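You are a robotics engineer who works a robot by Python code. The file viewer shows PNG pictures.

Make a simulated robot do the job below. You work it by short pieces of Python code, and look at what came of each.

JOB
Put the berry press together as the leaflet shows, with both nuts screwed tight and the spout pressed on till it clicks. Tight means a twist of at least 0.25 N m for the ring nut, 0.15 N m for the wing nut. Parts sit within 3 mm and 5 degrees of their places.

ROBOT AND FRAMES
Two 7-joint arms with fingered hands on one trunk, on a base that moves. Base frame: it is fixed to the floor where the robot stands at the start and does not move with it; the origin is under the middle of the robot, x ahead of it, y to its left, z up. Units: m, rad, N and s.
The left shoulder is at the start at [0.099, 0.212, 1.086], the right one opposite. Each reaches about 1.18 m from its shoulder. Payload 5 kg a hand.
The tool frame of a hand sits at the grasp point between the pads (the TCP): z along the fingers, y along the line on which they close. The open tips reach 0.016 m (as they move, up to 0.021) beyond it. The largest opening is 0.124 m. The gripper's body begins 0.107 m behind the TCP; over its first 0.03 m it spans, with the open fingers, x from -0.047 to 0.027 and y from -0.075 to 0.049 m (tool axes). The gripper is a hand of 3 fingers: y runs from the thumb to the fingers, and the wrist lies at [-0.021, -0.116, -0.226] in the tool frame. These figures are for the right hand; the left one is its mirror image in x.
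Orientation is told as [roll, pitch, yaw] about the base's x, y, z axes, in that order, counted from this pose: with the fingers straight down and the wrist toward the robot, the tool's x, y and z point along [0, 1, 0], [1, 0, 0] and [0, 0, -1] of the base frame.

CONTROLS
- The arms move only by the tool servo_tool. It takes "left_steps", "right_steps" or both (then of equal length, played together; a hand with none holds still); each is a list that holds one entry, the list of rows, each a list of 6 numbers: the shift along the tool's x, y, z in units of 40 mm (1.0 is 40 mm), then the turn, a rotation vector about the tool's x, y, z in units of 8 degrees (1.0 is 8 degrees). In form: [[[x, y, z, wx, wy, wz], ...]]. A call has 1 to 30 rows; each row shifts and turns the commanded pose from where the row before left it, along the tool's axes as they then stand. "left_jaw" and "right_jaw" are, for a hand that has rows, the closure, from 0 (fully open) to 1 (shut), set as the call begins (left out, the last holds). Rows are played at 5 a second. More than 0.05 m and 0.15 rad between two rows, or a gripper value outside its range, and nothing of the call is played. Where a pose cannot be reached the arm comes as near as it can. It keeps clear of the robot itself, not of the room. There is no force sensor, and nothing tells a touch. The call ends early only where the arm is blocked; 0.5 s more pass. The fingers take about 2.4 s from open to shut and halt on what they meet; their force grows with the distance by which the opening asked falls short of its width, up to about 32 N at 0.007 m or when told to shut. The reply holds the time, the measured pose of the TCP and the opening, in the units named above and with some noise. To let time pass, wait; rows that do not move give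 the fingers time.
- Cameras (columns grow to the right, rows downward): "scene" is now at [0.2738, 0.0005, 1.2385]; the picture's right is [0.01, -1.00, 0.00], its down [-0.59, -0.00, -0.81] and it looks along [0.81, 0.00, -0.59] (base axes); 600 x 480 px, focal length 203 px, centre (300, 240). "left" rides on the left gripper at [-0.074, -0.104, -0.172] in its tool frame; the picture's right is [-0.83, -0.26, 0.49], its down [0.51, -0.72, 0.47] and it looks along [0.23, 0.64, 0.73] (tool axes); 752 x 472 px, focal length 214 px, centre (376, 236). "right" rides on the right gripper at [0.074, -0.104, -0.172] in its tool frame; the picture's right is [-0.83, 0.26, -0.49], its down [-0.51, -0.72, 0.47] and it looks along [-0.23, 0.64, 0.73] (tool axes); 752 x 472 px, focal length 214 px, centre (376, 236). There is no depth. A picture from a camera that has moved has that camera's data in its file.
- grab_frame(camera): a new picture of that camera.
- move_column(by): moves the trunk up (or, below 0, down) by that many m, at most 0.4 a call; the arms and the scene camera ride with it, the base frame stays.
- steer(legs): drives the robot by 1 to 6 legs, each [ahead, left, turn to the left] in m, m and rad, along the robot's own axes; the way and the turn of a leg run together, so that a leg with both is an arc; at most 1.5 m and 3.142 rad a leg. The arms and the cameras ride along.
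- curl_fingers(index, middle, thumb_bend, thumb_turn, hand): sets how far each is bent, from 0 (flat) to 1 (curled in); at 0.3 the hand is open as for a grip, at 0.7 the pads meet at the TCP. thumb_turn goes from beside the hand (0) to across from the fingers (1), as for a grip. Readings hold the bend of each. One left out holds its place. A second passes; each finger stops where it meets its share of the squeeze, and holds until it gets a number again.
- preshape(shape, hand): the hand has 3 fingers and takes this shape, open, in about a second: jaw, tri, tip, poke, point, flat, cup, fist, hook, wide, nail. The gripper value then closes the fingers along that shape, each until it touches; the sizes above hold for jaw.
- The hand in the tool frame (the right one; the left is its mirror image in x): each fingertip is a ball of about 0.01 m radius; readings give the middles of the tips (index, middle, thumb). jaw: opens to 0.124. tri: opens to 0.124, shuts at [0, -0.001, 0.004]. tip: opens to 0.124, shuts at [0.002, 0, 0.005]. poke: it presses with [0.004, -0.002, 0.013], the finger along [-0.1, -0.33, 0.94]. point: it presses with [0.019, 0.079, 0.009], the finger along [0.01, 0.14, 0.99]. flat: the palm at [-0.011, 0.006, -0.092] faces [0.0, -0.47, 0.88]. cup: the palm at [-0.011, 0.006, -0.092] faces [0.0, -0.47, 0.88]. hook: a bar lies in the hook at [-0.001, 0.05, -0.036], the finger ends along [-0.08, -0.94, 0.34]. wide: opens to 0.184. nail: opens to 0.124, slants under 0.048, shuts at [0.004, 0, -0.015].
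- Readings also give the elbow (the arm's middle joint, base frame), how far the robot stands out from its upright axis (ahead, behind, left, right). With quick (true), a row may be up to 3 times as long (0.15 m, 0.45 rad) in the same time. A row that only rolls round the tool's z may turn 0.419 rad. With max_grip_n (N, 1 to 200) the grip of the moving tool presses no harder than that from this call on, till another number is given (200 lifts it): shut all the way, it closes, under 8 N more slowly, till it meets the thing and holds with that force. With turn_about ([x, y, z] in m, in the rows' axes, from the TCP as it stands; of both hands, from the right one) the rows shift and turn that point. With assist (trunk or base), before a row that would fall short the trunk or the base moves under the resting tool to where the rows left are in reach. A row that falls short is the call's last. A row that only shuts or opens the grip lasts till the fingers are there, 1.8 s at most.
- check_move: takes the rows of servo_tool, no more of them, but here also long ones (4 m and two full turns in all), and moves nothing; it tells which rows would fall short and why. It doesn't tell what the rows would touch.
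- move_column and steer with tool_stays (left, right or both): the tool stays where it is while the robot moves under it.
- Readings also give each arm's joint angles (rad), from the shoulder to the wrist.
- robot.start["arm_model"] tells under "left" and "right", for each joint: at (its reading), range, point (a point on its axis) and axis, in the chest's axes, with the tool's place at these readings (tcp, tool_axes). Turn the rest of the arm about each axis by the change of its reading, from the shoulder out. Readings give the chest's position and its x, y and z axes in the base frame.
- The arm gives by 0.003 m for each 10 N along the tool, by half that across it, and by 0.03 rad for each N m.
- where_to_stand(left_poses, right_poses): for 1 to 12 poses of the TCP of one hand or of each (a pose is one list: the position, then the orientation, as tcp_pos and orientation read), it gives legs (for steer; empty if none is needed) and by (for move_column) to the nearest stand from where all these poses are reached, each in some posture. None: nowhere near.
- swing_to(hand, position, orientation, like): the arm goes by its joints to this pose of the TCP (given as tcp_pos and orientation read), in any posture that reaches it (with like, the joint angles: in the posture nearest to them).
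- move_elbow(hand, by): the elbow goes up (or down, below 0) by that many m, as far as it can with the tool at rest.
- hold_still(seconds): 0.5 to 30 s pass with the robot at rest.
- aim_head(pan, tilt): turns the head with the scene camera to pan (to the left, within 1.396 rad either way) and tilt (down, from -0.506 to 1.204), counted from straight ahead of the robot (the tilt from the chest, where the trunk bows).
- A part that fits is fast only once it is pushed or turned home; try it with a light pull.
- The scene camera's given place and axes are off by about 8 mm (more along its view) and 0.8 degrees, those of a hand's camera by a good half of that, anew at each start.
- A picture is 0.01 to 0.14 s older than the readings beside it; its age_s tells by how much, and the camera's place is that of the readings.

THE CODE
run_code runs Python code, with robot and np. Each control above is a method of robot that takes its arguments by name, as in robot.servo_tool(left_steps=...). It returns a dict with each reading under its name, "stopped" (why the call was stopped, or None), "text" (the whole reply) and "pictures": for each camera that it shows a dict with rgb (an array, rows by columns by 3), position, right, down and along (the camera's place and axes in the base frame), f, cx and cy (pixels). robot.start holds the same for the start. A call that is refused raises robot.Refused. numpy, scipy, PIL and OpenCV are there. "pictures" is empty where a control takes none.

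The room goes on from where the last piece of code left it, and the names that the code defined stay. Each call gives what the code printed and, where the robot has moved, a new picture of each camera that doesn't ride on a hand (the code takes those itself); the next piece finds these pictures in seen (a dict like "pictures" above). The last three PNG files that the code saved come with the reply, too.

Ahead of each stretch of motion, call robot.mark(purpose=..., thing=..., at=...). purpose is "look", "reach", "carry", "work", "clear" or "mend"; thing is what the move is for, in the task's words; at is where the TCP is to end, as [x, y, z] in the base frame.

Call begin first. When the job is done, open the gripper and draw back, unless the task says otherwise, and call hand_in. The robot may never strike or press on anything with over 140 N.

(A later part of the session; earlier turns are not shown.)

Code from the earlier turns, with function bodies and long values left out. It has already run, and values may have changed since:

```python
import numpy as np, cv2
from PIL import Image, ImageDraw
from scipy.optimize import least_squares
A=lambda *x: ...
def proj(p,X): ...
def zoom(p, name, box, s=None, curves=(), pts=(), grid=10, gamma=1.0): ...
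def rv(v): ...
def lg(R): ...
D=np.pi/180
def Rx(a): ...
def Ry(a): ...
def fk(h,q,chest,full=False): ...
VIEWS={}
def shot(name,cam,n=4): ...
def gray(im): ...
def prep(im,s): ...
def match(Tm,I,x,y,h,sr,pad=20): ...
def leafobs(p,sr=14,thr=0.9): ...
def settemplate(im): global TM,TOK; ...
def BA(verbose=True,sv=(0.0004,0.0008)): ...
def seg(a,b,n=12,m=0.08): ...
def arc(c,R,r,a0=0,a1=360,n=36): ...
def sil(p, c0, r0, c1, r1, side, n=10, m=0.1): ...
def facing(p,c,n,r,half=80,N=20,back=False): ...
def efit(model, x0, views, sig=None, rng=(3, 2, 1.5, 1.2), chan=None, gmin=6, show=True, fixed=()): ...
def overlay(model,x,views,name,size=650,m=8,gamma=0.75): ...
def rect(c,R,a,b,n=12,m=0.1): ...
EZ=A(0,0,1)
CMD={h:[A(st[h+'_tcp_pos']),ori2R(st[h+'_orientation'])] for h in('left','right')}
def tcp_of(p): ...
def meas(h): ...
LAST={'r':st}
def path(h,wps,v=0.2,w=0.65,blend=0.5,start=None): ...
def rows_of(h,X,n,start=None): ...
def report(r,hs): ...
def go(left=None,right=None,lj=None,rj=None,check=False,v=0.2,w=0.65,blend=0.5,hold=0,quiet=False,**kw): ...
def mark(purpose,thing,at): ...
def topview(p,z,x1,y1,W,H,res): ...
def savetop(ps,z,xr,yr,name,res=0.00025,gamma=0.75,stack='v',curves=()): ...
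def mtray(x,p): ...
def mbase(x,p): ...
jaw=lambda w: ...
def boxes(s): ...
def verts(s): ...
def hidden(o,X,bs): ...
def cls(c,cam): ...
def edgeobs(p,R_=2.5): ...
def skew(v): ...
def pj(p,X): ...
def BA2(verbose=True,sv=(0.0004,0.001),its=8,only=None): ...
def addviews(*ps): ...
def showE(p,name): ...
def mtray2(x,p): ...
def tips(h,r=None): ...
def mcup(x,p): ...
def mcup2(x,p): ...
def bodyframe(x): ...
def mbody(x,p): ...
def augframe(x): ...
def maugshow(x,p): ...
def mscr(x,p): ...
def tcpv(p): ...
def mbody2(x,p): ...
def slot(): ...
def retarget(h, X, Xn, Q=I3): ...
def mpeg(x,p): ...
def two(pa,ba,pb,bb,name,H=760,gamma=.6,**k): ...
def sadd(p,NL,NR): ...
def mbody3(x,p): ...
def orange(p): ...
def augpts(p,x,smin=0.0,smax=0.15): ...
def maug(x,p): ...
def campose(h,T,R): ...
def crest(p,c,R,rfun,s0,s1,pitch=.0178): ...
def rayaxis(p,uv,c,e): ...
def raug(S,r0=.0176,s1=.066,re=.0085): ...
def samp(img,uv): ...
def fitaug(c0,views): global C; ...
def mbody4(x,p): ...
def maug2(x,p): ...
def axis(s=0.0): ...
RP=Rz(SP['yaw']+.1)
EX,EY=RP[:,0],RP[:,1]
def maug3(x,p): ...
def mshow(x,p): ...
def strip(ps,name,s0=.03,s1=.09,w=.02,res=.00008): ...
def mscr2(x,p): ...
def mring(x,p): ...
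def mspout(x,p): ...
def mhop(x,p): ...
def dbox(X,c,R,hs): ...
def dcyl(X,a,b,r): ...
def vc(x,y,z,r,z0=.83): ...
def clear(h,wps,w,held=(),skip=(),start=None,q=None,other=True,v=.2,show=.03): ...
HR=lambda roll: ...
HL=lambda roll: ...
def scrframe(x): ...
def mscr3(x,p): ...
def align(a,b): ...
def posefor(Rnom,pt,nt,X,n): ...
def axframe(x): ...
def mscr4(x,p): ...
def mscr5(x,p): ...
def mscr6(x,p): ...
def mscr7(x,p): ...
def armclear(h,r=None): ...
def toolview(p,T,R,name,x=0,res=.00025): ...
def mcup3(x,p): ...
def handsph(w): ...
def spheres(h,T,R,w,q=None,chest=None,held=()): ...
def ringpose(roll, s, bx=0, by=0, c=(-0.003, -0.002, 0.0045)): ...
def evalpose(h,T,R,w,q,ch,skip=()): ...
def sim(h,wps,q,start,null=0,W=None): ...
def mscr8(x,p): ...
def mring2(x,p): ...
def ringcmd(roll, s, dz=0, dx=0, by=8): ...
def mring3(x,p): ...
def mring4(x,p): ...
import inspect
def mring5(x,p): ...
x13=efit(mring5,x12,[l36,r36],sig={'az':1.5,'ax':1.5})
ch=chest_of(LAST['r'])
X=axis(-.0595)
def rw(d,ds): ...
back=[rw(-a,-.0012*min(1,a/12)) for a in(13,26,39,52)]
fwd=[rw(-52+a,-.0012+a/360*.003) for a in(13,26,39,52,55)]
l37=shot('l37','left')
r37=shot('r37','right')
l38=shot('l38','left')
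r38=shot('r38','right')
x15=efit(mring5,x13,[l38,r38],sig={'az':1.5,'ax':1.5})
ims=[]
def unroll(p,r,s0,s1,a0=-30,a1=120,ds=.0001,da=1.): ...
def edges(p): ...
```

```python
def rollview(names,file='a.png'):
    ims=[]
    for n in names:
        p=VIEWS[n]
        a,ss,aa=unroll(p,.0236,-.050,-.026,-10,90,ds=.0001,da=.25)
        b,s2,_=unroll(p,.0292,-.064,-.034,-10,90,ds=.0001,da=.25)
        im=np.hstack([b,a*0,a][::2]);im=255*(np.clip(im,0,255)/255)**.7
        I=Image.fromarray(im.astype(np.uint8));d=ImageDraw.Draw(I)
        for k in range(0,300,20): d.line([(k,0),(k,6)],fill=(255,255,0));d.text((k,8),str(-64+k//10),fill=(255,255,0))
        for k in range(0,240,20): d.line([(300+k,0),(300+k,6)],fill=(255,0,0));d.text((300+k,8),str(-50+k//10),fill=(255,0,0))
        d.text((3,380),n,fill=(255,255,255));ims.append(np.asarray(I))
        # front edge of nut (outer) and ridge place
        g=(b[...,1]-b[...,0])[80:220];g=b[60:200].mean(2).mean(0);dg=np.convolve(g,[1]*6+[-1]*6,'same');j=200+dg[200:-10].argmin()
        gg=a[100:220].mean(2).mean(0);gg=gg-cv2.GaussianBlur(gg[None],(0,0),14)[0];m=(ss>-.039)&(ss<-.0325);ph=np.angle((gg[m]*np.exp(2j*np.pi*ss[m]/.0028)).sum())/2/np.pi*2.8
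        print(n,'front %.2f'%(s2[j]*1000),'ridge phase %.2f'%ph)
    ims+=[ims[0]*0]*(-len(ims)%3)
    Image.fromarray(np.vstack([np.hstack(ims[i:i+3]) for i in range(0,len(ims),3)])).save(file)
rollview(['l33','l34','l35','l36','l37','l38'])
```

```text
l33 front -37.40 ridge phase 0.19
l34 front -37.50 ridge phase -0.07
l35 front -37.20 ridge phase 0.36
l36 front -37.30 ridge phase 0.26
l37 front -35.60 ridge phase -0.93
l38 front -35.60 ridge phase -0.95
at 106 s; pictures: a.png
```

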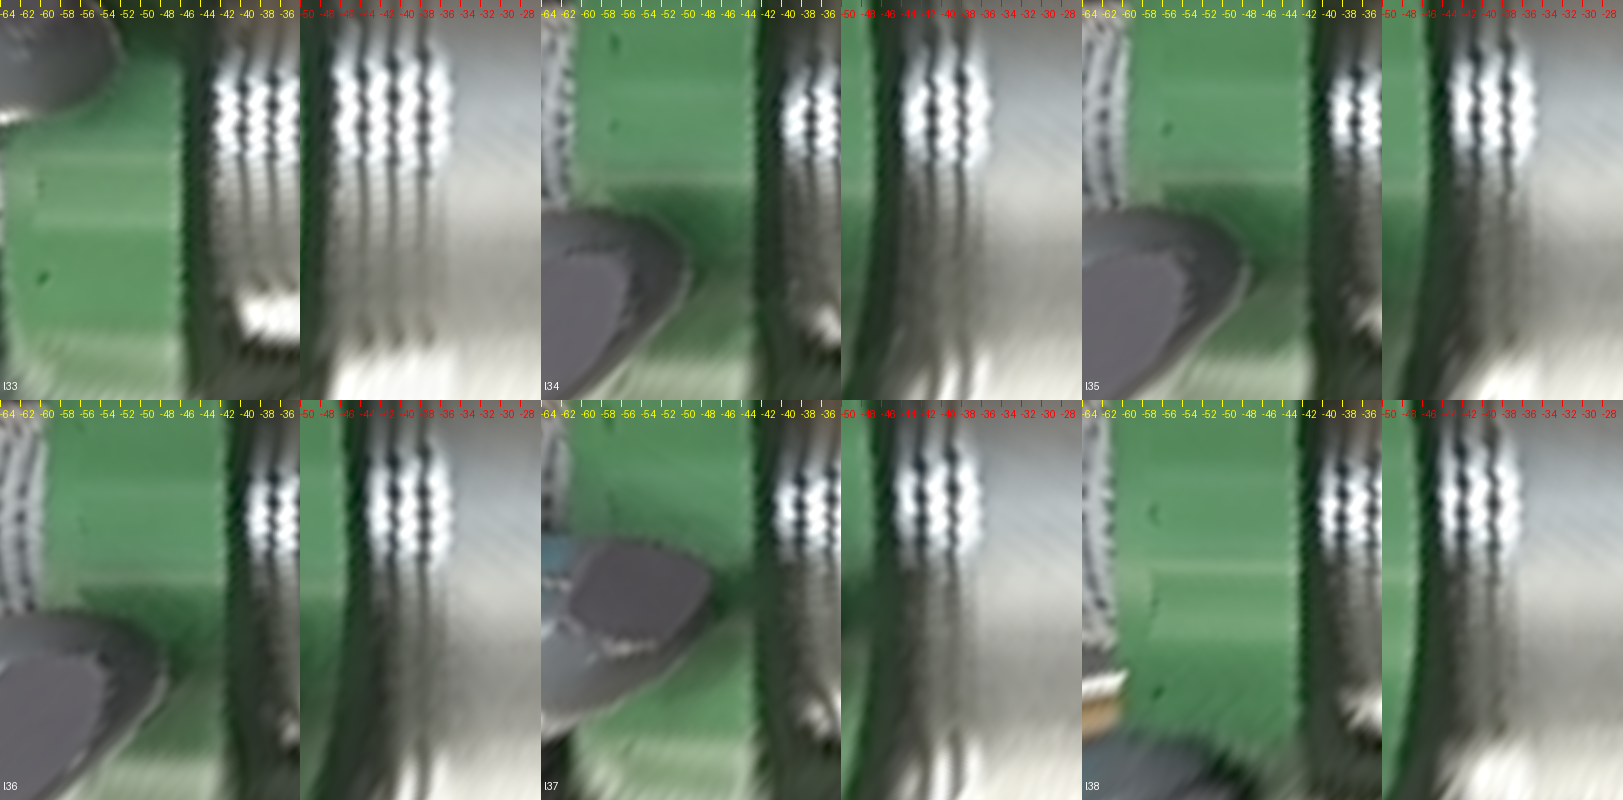

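```python
CC=(-.0035,-.0005,.0045)
def rp(roll,s,by=24,bx=-3): return ringpose(roll,s,bx,by,CC)
p,R=CMD['right'];print('now',lg(HR(0).T@R)/D)
def decomp(R):
    f=lambda v:lg((HR(v[0])@Ry(-v[1])@Rx(-v[2])).T@R)
    return least_squares(f,[40,8,0]).x
v0=decomp(R);print(v0,(p+R@A(CC)-axis())@RP)
ts=np.linspace(0,1,7)[1:]
wps=[rp(v0[0]+(-28-v0[0])*t,-.053+.003*t,v0[1]+(24-v0[1])*min(1,t*1.5),v0[2]+(-3-v0[2])*t) for t in ts]
q=A(LAST['r']['right_joint angles'])
for T,R in wps+[rp(a,-.05) for a in(-10,10,30,50,60,68,75)]+[rp(68,-.046)]:
    q,e,txt=evalpose('right',T,R,.068,q,ch,skip=('barrel',));print(np.round(q,2),round(e,4),txt,np.round(fk('right',q,ch,True)[2][3],2))
go(right=wps,check=True,w=.72,blend=.3);print(jaw(.068))
```

```text
now [ 3.0494 -8.9768 52.9626]
[53.1776  9.061   1.248 ] [ 0.0003 -0.0524  0.0009]
[ 2.08  0.63 -1.42  1.61 -1.5   0.64 -1.27] 0.0 palm-scr 9 thumb-scr 16 index-scr 17 middle-scr 17 [ 0.5  -0.47  1.04]
[ 2.08  0.65 -1.45  1.65 -1.66  0.55 -1.35] 0.0 palm-scr 11 thumb-scr 16 index-scr 17 middle-scr 17 [ 0.5  -0.47  1.04]
[ 2.09  0.66 -1.47  1.69 -1.88  0.46 -1.36] 0.0 palm-scr 10 thumb-scr 16 index-scr 17 middle-scr 17 [ 0.5  -0.48  1.04]
[ 2.07  0.67 -1.47  1.73 -2.17  0.42 -1.31] 0.0 palm-scr 11 thumb-scr 16 index-scr 17 middle-scr 17 [ 0.49 -0.48  1.04]
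[ 1.94  0.67 -1.36  1.76 -2.51  0.36 -1.26] 0.0 palm-scr 11 thumb-scr 16 index-scr 17 middle-scr 17 [ 0.49 -0.48  0.99]
[ 1.8   0.65 -1.23  1.77 -2.8   0.3  -1.28] 0.0 palm-scr 11 thumb-scr 16 index-scr 17 middle-scr 17 [ 0.47 -0.47  0.94]
[ 2.05  0.68 -1.47  1.74 -2.4   0.34 -1.23] 0.0 palm-scr 11 thumb-scr 16 index-scr 17 middle-scr 17 [ 0.49 -0.48  1.03]
[ 2.31  0.64 -1.76  1.67 -1.71  0.32 -1.42] 0.0 palm-scr 11 thumb-scr 16 index-scr 17 middle-scr 17 [ 0.5  -0.47  1.12]
[ 2.31  0.6  -1.71  1.54 -1.19  0.56 -1.65] 0.0 palm-scr 11 thumb-scr 16 index-scr 17 middle-scr 17 [ 0.51 -0.45  1.12]
[ 2.27  0.54 -1.65  1.39 -0.94  0.83 -1.65] 0.0 palm-scr 11 thumb-scr 16 index-scr 17 middle-scr 17 [ 0.53 -0.43  1.11]
[ 2.26  0.51 -1.64  1.3  -0.84  0.96 -1.61] 0.0 palm-scr 11 thumb-scr 16 index-column 16 index-scr 17 [ 0.54 -0.41  1.11]
[ 2.25  0.48 -1.63  1.23 -0.76  1.06 -1.58] 0.0 palm-scr 11 palm-cup 14 middle-tray 14 index-column 14 [ 0.54 -0.4   1.1 ]
[ 2.24  0.45 -1.63  1.16 -0.7   1.14 -1.54] 0.0 palm-cup 9 middle-tray 10 palm-scr 11 index-column 14 [ 0.55 -0.39  1.1 ]
[ 2.25  0.47 -1.63  1.23 -0.76  1.05 -1.57] 0.0 palm-scr 7 index-column 10 middle-tray 14 palm-cup 14 [ 0.54 -0.39  1.1 ]
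12 rows: every row is in reach
right fingertips at the last pose, as now bent (base frame): [[0.886, 0.107, 0.993], [0.902, 0.096, 0.976], [0.837, 0.105, 0.97]]
0.4502829426030719
at 106 s; pictures: scene
```

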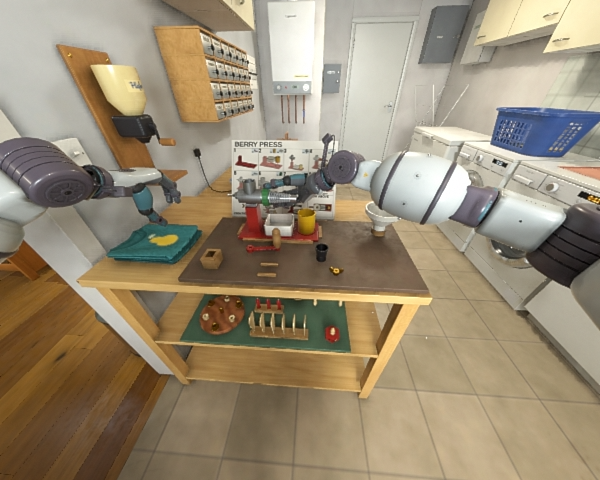

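```python
A0,A1=-24,68
wps=[rp(v0[0]+(A0-v0[0])*t,-.053+.003*t,v0[1]+(24-v0[1])*min(1,t*1.5),v0[2]+(-3-v0[2])*t) for t in ts]
mark('work','ring nut',wps[-1][0])
p,R=CMD['right']
go(right=[(p-EY*.002,R,.01,.6)],rj=jaw(.068),blend=0)
print(LAST['r']['right_fingertips'])
l39=shot('l39','left')
if LAST['r']['right_gripper_width']>.062:
    go(right=wps,w=.72,blend=.3)
    l40=shot('l40','left');r40=shot('r40','right');addviews(l39,l40,r40)
    x16=efit(mring5,x13,[l40,r40],sig={'az':1.5,'ax':1.5})
    overlay(mring5,x16,[l40,r40],'b.png',size=800,m=25)
    rollview(['l36','l39','l40'])
    T,R=tcpv(r40);print([(T+R@A(t)-axis())@RP for t in LAST['r']['right_fingertips']])
```

```text
right tcp [0.8701 0.0928 0.9761] err mm [ 0.9 -0.8  1.7] deg [-0.16  0.08 -0.24] w 0.0692 elbow [ 0.51 -0.46  1.04] q [ 2.08  0.62 -1.41  1.57 -1.38  0.74 -1.16] t 108.1
[[0.0083, 0.044, 0.0047], [-0.016, 0.0435, 0.0046], [0.0002, -0.0448, 0.0042]]
right tcp [0.8644 0.0997 0.9753] err mm [ 0.   0.3 -1. ] deg [ 0.13  0.29 -0.09] w 0.0693 elbow [ 0.48 -0.47  0.94] q [ 1.81  0.65 -1.22  1.76 -2.64  0.34 -1.38] t 110.9
scene [ 11.1   0.3 -14.7 -11.6  -3.5   3.7] +- [0.6 0.5 0.5 0.7 0.8 0.5]
left [ 1.7 -3.7  2.3 -7.2 -3.7  2. ] +- [0.2 0.2 0.2 0.3 0.3 0.3]
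right [-1.1 -0.2  6.1 -1.8 -4.4 -1. ] +- [0.1 0.2 0.2 0.2 0.3 0.3]
l39 54 0.03 39 0.11 [-0.1  0.5 -0.1 -0.1  0.2  0.4]
l40 50 0.03 40 0.10 [-0.2  0.4  0.  -0.2  0.  -0.1]
r40 23 0.05 48 0.12 [-0.1 -0.4  0.4 -1.7 -2.2  0.5]
{'x': np.float64(0.8634), 'y': np.float64(0.0665), 'yaw': np.float64(-3.2953), 'zt': np.float64(0.844), 'mz': np.float64(0.835), 'cz': np.float64(0.9414)}
dx=-0.0019(0.0001) dz=0.0000(0.0001) s=-0.0594(0.0002) az=-0.7959(0.3091) ax=0.2340(0.2778) | n 72 med 0.09
l36 front -37.30 ridge phase 0.27
l39 front -35.10 ridge phase -0.59
l40 front -35.10 ridge phase -0.53
[array([ 0.0368, -0.0431,  0.0264]), array([ 0.0453, -0.0531,  0.006 ]), array([-0.0422, -0.051 , -0.0143])]
at 111 s; pictures: scene, b.png, a.png
```

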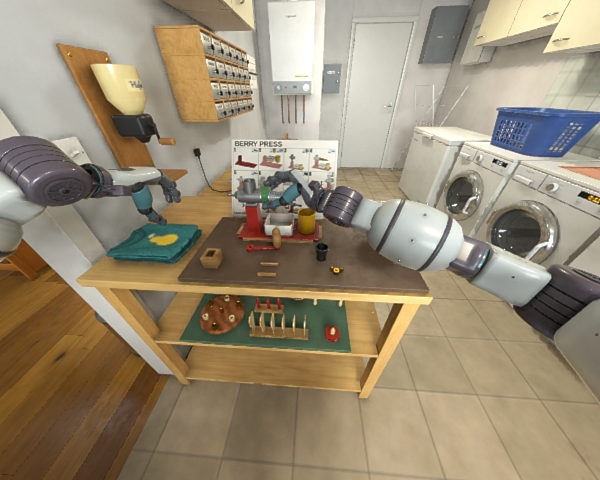

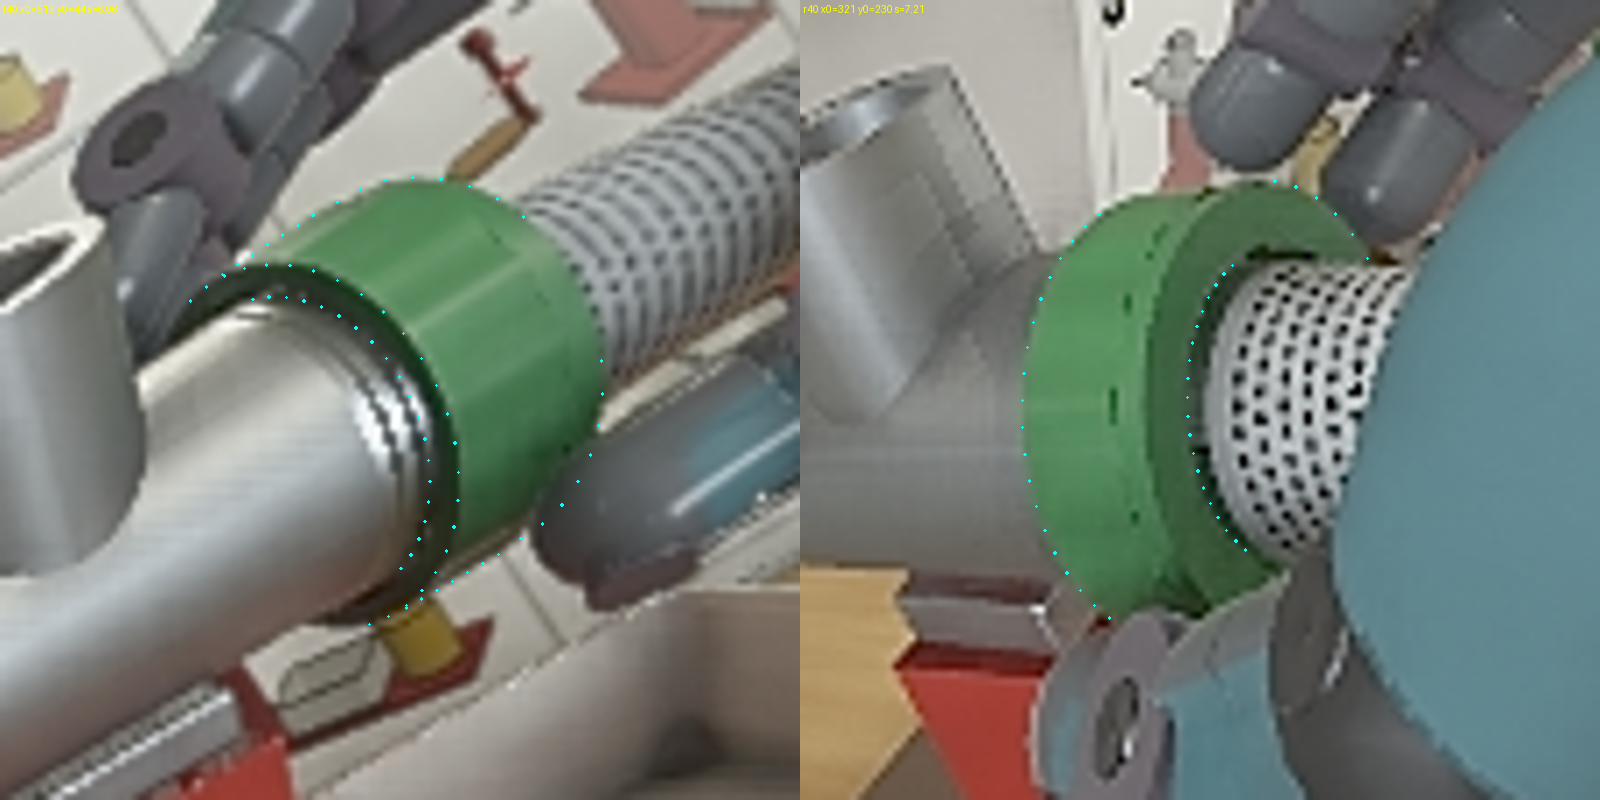

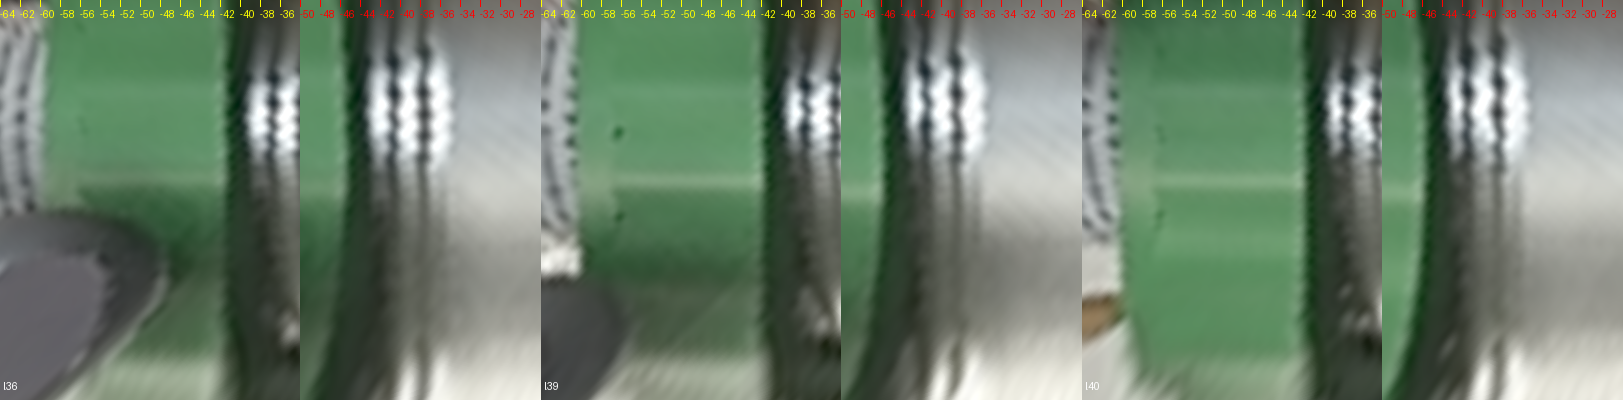

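```python
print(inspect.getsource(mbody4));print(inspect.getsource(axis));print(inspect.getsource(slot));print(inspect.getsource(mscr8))
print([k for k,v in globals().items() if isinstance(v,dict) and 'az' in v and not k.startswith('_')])
ims=[np.asarray(zoom(VIEWS[n],'a.png',(450,60,600,260),s=5.5,gamma=.7,grid=20)) for n in('l33','l40')]
Image.fromarray(np.hstack(ims)).save('a.png')
a=VIEWS['l33']['rgb'];b=VIEWS['l40']['rgb']
im=np.stack([gray(a),gray(b),gray(b)],2)[20:270,440:752]
Image.fromarray((255*(np.clip(im,0,255)/255)**.7).astype(np.uint8)).resize((312*5,250*5),Image.BICUBIC).save('b.png')
```

```text
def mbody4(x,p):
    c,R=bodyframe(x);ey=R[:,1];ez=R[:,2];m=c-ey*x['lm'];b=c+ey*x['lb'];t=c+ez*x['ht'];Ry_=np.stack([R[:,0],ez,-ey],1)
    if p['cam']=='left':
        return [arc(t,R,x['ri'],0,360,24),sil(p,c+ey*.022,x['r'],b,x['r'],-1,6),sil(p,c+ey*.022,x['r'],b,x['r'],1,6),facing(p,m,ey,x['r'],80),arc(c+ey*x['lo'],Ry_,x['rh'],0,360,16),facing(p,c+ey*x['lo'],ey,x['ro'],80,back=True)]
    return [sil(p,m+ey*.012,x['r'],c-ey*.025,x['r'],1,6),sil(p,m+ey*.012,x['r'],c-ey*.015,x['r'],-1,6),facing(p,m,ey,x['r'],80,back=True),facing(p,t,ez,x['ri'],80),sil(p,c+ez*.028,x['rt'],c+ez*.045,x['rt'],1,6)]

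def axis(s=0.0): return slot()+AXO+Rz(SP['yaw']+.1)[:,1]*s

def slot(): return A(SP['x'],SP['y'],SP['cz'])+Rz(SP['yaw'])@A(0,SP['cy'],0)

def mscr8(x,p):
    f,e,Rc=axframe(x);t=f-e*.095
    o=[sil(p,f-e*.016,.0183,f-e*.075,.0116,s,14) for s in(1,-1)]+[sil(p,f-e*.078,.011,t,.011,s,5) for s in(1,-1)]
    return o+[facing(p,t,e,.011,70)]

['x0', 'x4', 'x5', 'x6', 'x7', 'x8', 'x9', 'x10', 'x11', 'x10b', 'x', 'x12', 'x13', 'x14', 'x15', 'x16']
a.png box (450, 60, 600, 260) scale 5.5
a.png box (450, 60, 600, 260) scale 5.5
at 111 s; pictures: a.png, b.png
```

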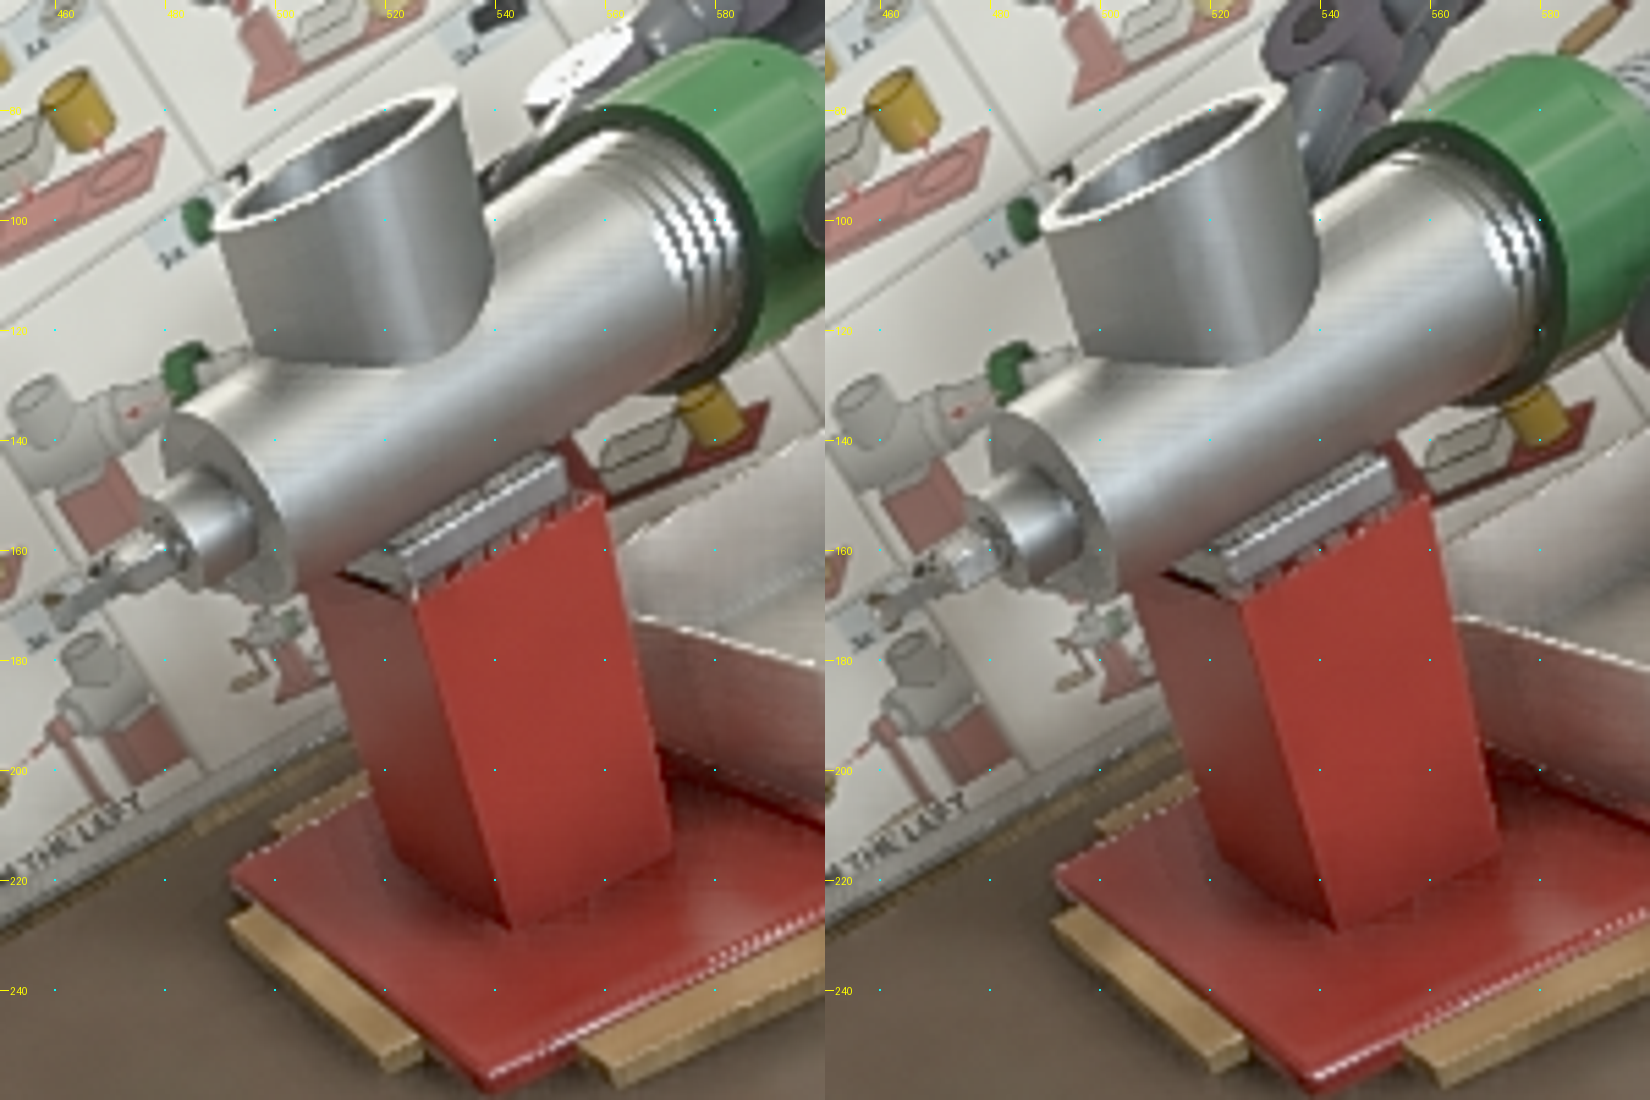

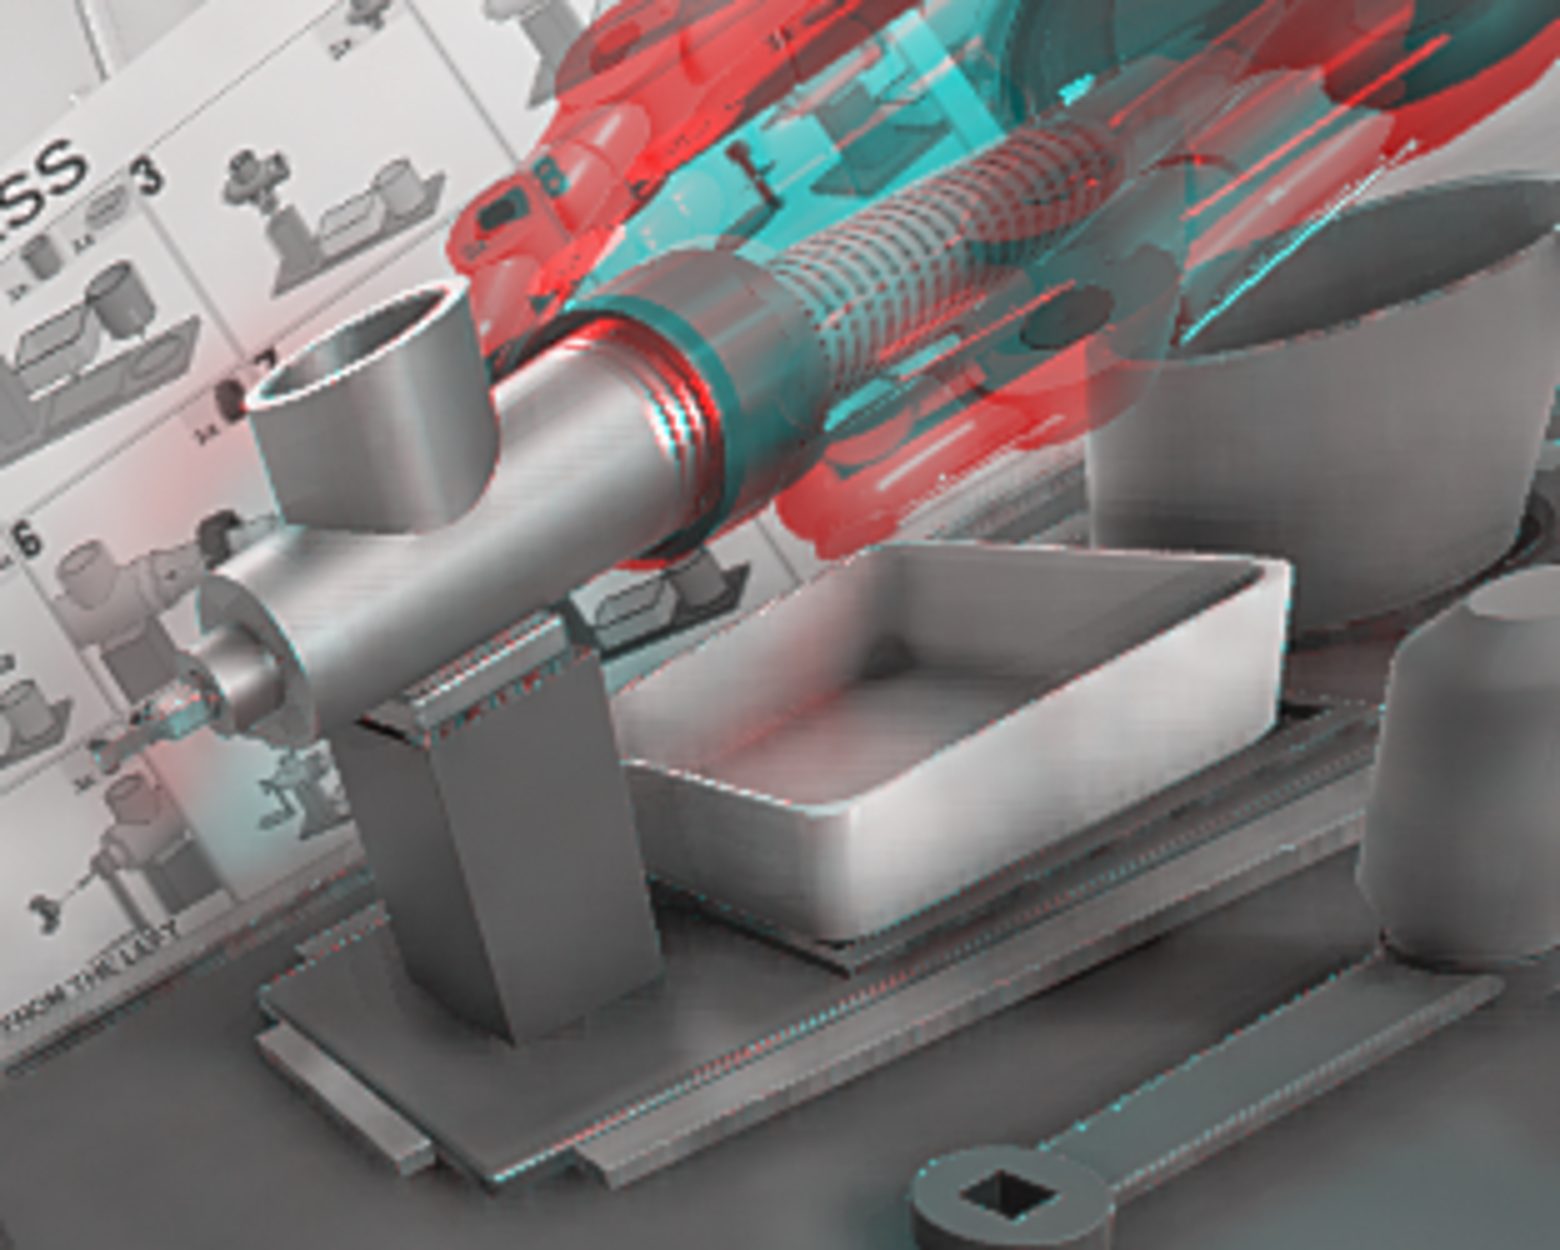

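```python
OFF=EX*-.0014+EZ*.0005
def rp(roll,s,by=24,bx=-3):
    p,R=ringpose(roll,s,bx,by,CC);return p+OFF,R
def lin(a0,a1,s0,s1,n=6): return [rp(a0+(a1-a0)*t,s0+(s1-s0)*t) for t in np.linspace(0,1,n+1)[1:]]
def ringedge(p):
    b,s2,_=unroll(p,.0292,-.064,-.030,0,30,ds=.0001,da=.5)
    g=b[...,1].mean(0);gr=(b[...,1]-b[...,2]).mean(0);i=np.where(gr>.5*np.percentile(gr,80))[0];i=i[i>100].max()
    dg=np.convolve(g,[1]*5+[-1]*5,'same');lo=i-25;j=lo+dg[lo:i+15].argmin()
    a,ss,aa=unroll(p,.0236,-.050,-.026,-10,90,ds=.0001,da=.25)
    return s2[j]*1000
def twist(p):
    T,R=tcpv(p);return np.round((T-CMD['right'][0])@RP*1000,1),np.round(lg(R@CMD['right'][1].T)@RP/D,2)
NV=[41]
def look2():
    n=NV[0];NV[0]+=1;l=shot('l%d'%n,'left');r=shot('r%d'%n,'right')
    import io,contextlib
    with contextlib.redirect_stdout(io.StringIO()): addviews(l,r)
    globals()['l%d'%n]=l;globals()['r%d'%n]=r
    return l,r
smid=-.0505
mark('work','ring nut',rp(A1,smid)[0])
go(right=[(*rp(A0,smid),.01,.2)],rj=1,max_grip_n=14,blend=0,hold=3,quiet=True)
print(LAST['r']['right_gripper_width'],LAST['r']['right_fingertips'])
l,r=look2();print(twist(r),ringedge(l))
assert .04<LAST['r']['right_gripper_width']<.055
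go(right=lin(A0,A1,smid,smid+.0008),w=.72,blend=.3)
l,r=look2();print(twist(r),ringedge(l),LAST['r']['right_fingertips'])
rollview(['l40','l41','l42'])
two(r41,(300,210,460,370),r42,(300,210,460,370),'b.png',grid=0)
```

```text
0.0516 [[0.0095, 0.0339, 0.0048], [-0.0163, 0.0343, 0.0049], [-0.0002, -0.0372, 0.0036]]
(array([0.1, 0.5, 0.2]), array([ 0.01,  0.19, -0.03])) -41.799999999999365
right tcp [0.8699 0.0997 0.9736] err mm [0.7 0.3 0.5] deg [-0.05  0.08 -0.43] w 0.0496 elbow [ 0.54 -0.4   1.04] q [ 2.1   0.47 -1.35  1.24 -1.01  1.17 -1.46] t 115.4
(array([-0. ,  0.2, -0.1]), array([-0.15,  0.11, -0.32])) -40.89999999999934 [[0.0095, 0.0339, 0.0048], [-0.0145, 0.0337, 0.0054], [0.0007, -0.0373, 0.0029]]
l40 front -35.10 ridge phase -0.52
l41 front -35.10 ridge phase -0.56
l42 front -35.10 ridge phase -0.50
b.png box (300, 210, 460, 370) scale 4.75
b.png box (300, 210, 460, 370) scale 4.75
at 115 s; pictures: scene, a.png, b.png
```

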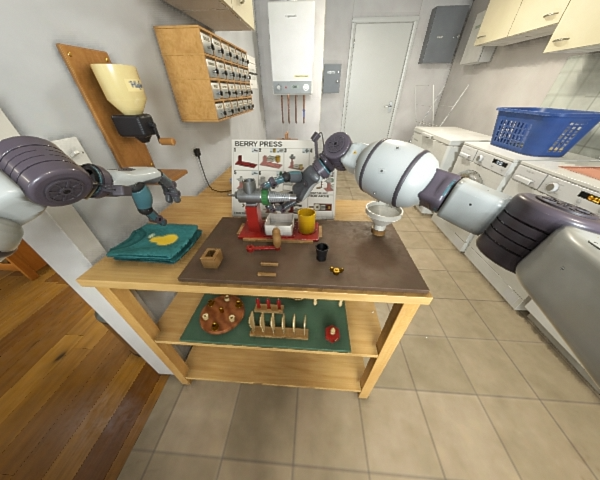

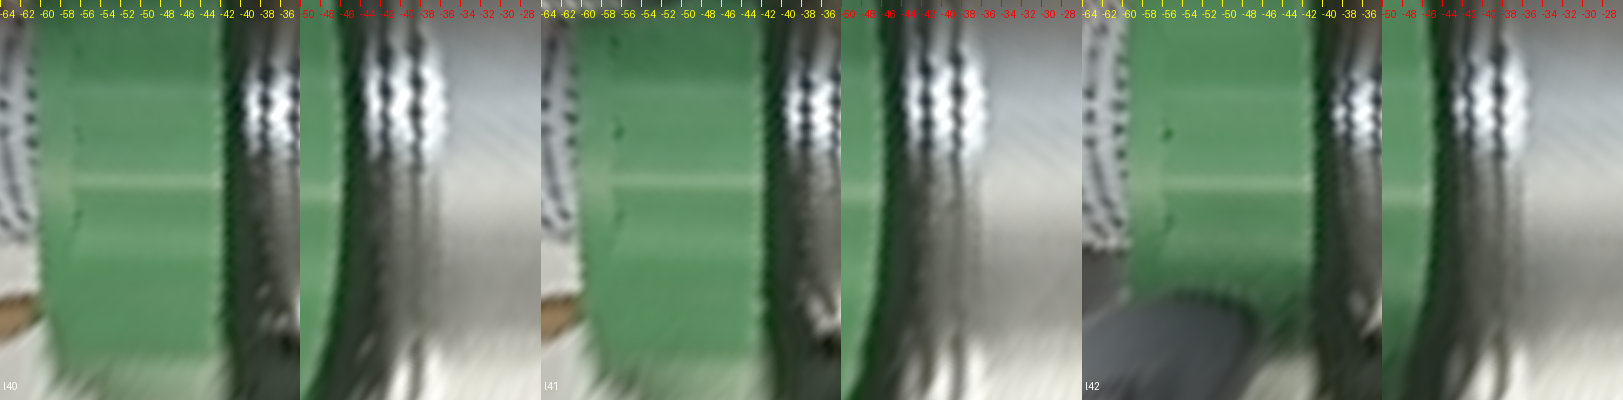

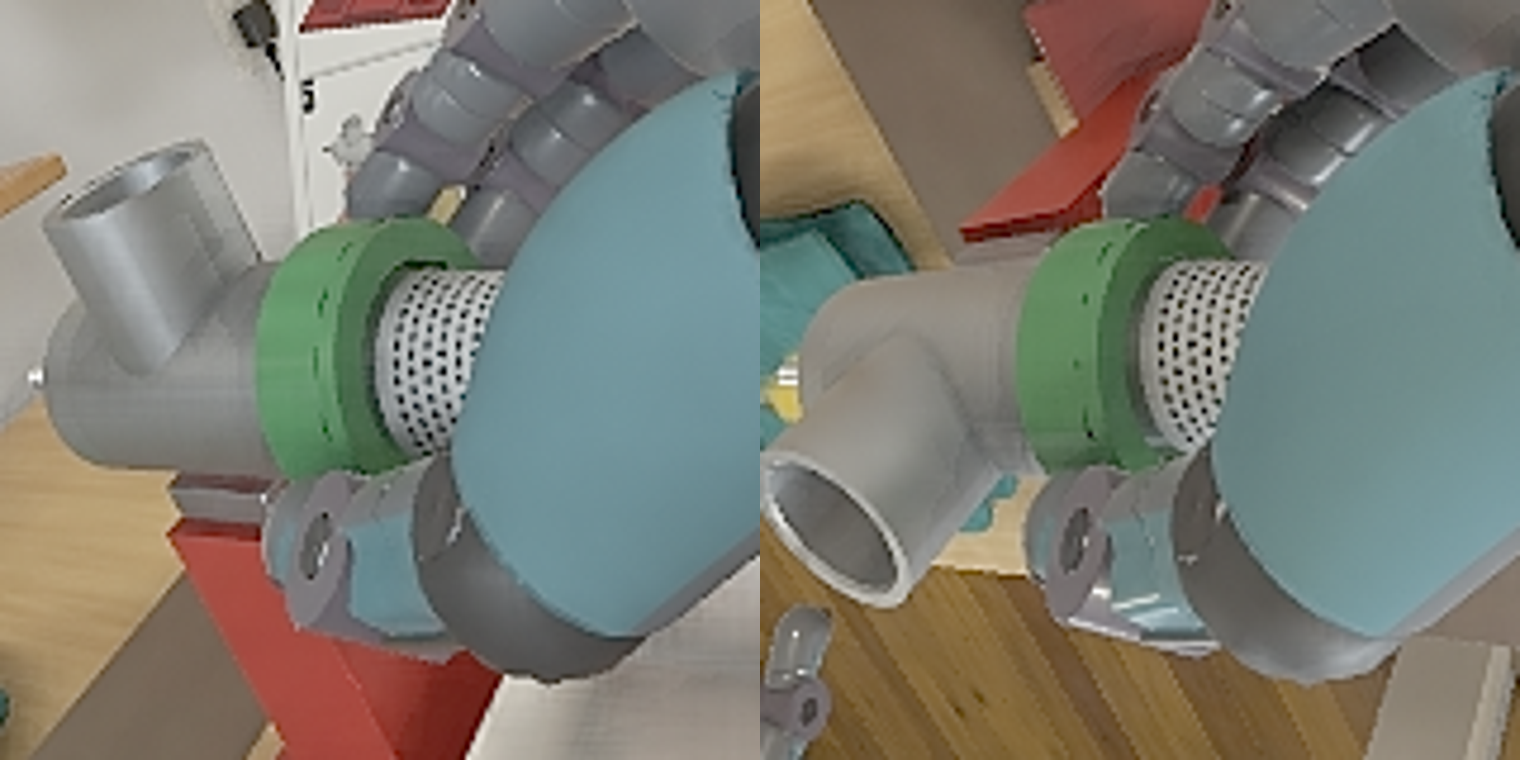

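```python
def go(left=None,right=None,lj=None,rj=None,check=False,v=0.2,w=0.65,blend=0.5,hold=0,lead=0,quiet=False,**kw):
    W={h:x for h,x in(('left',left),('right',right)) if x is not None}
    X={h:path(h,x,v,w,blend if len(x) else 0) for h,x in W.items()};n=max(1,max(int(np.ceil((len(x)-1)*0.01/0.2)) for x in X.values()))
    RW={h:rows_of(h,X[h],n) for h in W};rows={h:[[0.]*6]*lead+RW[h][0]+[[0.]*6]*hold for h in W};n+=hold+lead
    if check:
        if n>30: rows={h:rows_of(h,X[h],30)[0] for h in W}
        print(n,'rows:',robot.check_move(**{h+'_steps':[rows[h]] for h in W})['text']);return
    for i in range(0,n,30):
        a={h+'_steps':[rows[h][i:i+30]] for h in W};a.update(kw)
        if i==0:
            if lj is not None:a['left_jaw']=lj
            if rj is not None:a['right_jaw']=rj
        r=robot.servo_tool(**a)
        if r['stopped']: break
    for h in W: CMD[h]=RW[h][1]
    if not quiet or r['stopped']: report(r,W)
    LAST['r']=r
    if r['stopped']: print(r['text']); raise RuntimeError('stopped')
    return r
EDG=[-41.8,-40.9]
def stroke(g=14,a0=A0,a1=A1):
    global smid
    s0=min(EDG[-1]/1000-.009,-.0465);cur=decomp(CMD['right'][1])[0]
    mark('work','ring nut',rp(a1,s0+.0008)[0])
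    go(right=lin(cur,a0,smid,s0),rj=jaw(.068),w=.72,blend=.3,lead=1,quiet=True)
    go(right=lin(a0,a1,s0,s0+.0008),rj=1,max_grip_n=g,w=.72,blend=.3,lead=1,quiet=True);smid=s0+.0008
    l,r=look2();EDG.append(ringedge(l));R_=LAST['r']
    print(l['name'],twist(r),round(EDG[-1],1),R_['right_gripper_width'],R_['right_fingertips'],np.round(R_['right_elbow'],2),R_['clock'])
    return EDG[-1]-EDG[-2]
smid+=.0008
for k in range(2):
    if stroke()<.5: break
rollview(['l42']+['l%d'%n for n in range(43,NV[0])])
two(VIEWS['r%d'%(NV[0]-2)],(300,210,460,370),VIEWS['r%d'%(NV[0]-1)],(300,210,460,370),'b.png',grid=0)
```

```text
l43 (array([-0.1, -0.1,  1. ]), array([-0.02, -0.23, -0.08])) -40.1 0.0495 [[0.0095, 0.0353, 0.0051], [-0.016, 0.0351, 0.0045], [0.0002, -0.0367, 0.004]] [ 0.54 -0.39  1.05] 123.9
l44 (array([-0.1,  0.2, -0.5]), array([-0.01,  0.08, -0.11])) -39.5 0.0495 [[0.0087, 0.0335, 0.0048], [-0.0146, 0.0333, 0.0045], [0.0006, -0.0379, 0.0044]] [ 0.54 -0.39  1.05] 132.2
l42 front -35.10 ridge phase -0.46
l43 front -40.10 ridge phase -0.46
l44 front -35.10 ridge phase -0.56
b.png box (300, 210, 460, 370) scale 4.75
b.png box (300, 210, 460, 370) scale 4.75
at 132 s; pictures: scene, a.png, b.png
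```

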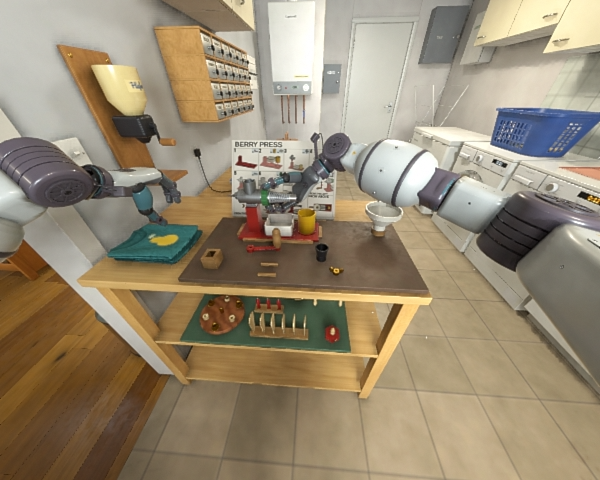

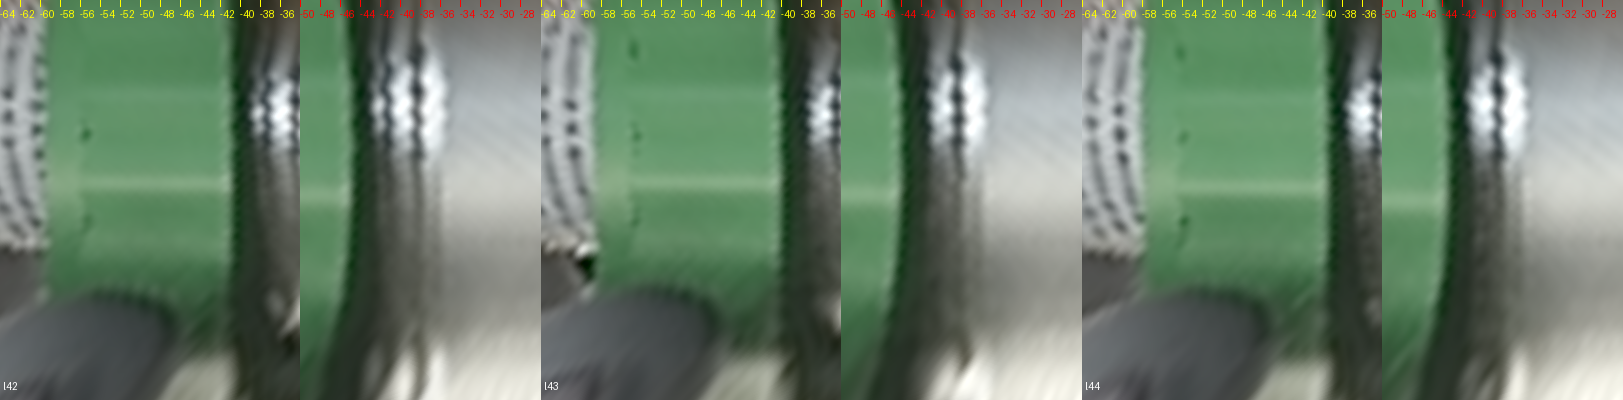

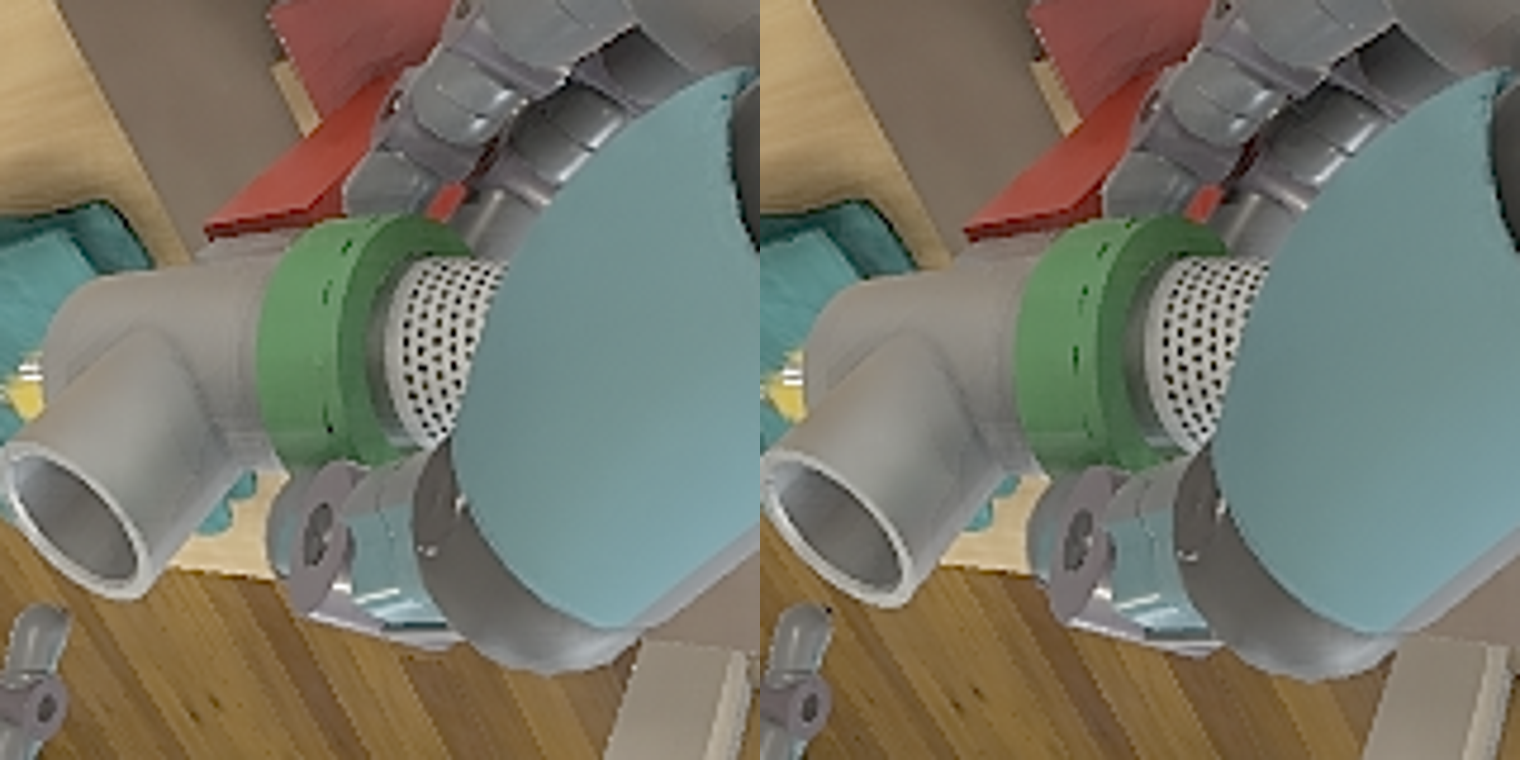

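```python
def quickleft(name):
    p=shot(name,'left',2);q=VIEWS['l44']
    for k in('position','right','down','along'): p[k]=q[k].copy()
    return p
def stroke(g=14,a0=A0,a1=A1):
    global smid
    s0=min(EDG[-1]/1000-.009,-.0470);cur=decomp(CMD['right'][1])[0]
    mark('work','ring nut',rp(a1,s0+.0008)[0])
    go(right=lin(cur,a0,smid,s0),rj=jaw(.068),w=.72,blend=.3,lead=1,quiet=True)
    go(right=lin(a0,a1,s0,s0+.0008),rj=1,max_grip_n=g,w=.72,blend=.3,lead=1,quiet=True);smid=s0+.0008
    n=NV[0];NV[0]+=1;l=quickleft('l%d'%n);r=shot('r%d'%n,'right',2);EDG.append(ringedge(l));R_=LAST['r'];tw=twist(r)
    print(l['name'],tw,round(EDG[-1],1),R_['right_gripper_width'],R_['right_fingertips'],np.round(R_['right_elbow'],2),R_['clock'])
    return EDG[-1]-EDG[-2],tw
for k in range(2):
    d,tw=stroke()
    if d<.5 or abs(tw[1][1])>.6: break
rollview(['l44']+['l%d'%n for n in range(45,NV[0])])
two(VIEWS['r%d'%(NV[0]-2)],(300,210,460,370),VIEWS['r%d'%(NV[0]-1)],(300,210,460,370),'b.png',grid=0)
```

```text
l45 (array([ 0.6,  0.4, -0.1]), array([ 0.03,  0.27, -0.43])) -38.7 0.0505 [[0.009, 0.0343, 0.0052], [-0.0162, 0.0335, 0.0047], [-0.0009, -0.0376, 0.0038]] [ 0.54 -0.4   1.05] 140.7
l46 (array([ 1.3, -0. ,  1. ]), array([-0.18, -0.08, -0.41])) -38.5 0.046 [[0.0077, 0.0325, 0.0055], [-0.0149, 0.0319, 0.0045], [0.0005, -0.0348, 0.0034]] [ 0.54 -0.39  1.06] 149.6
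l44 front -35.10 ridge phase -0.56
l45 front -38.70 ridge phase -0.55
l46 front -38.50 ridge phase -0.92
b.png box (300, 210, 460, 370) scale 4.75
b.png box (300, 210, 460, 370) scale 4.75
at 150 s; pictures: scene, a.png, b.png
```

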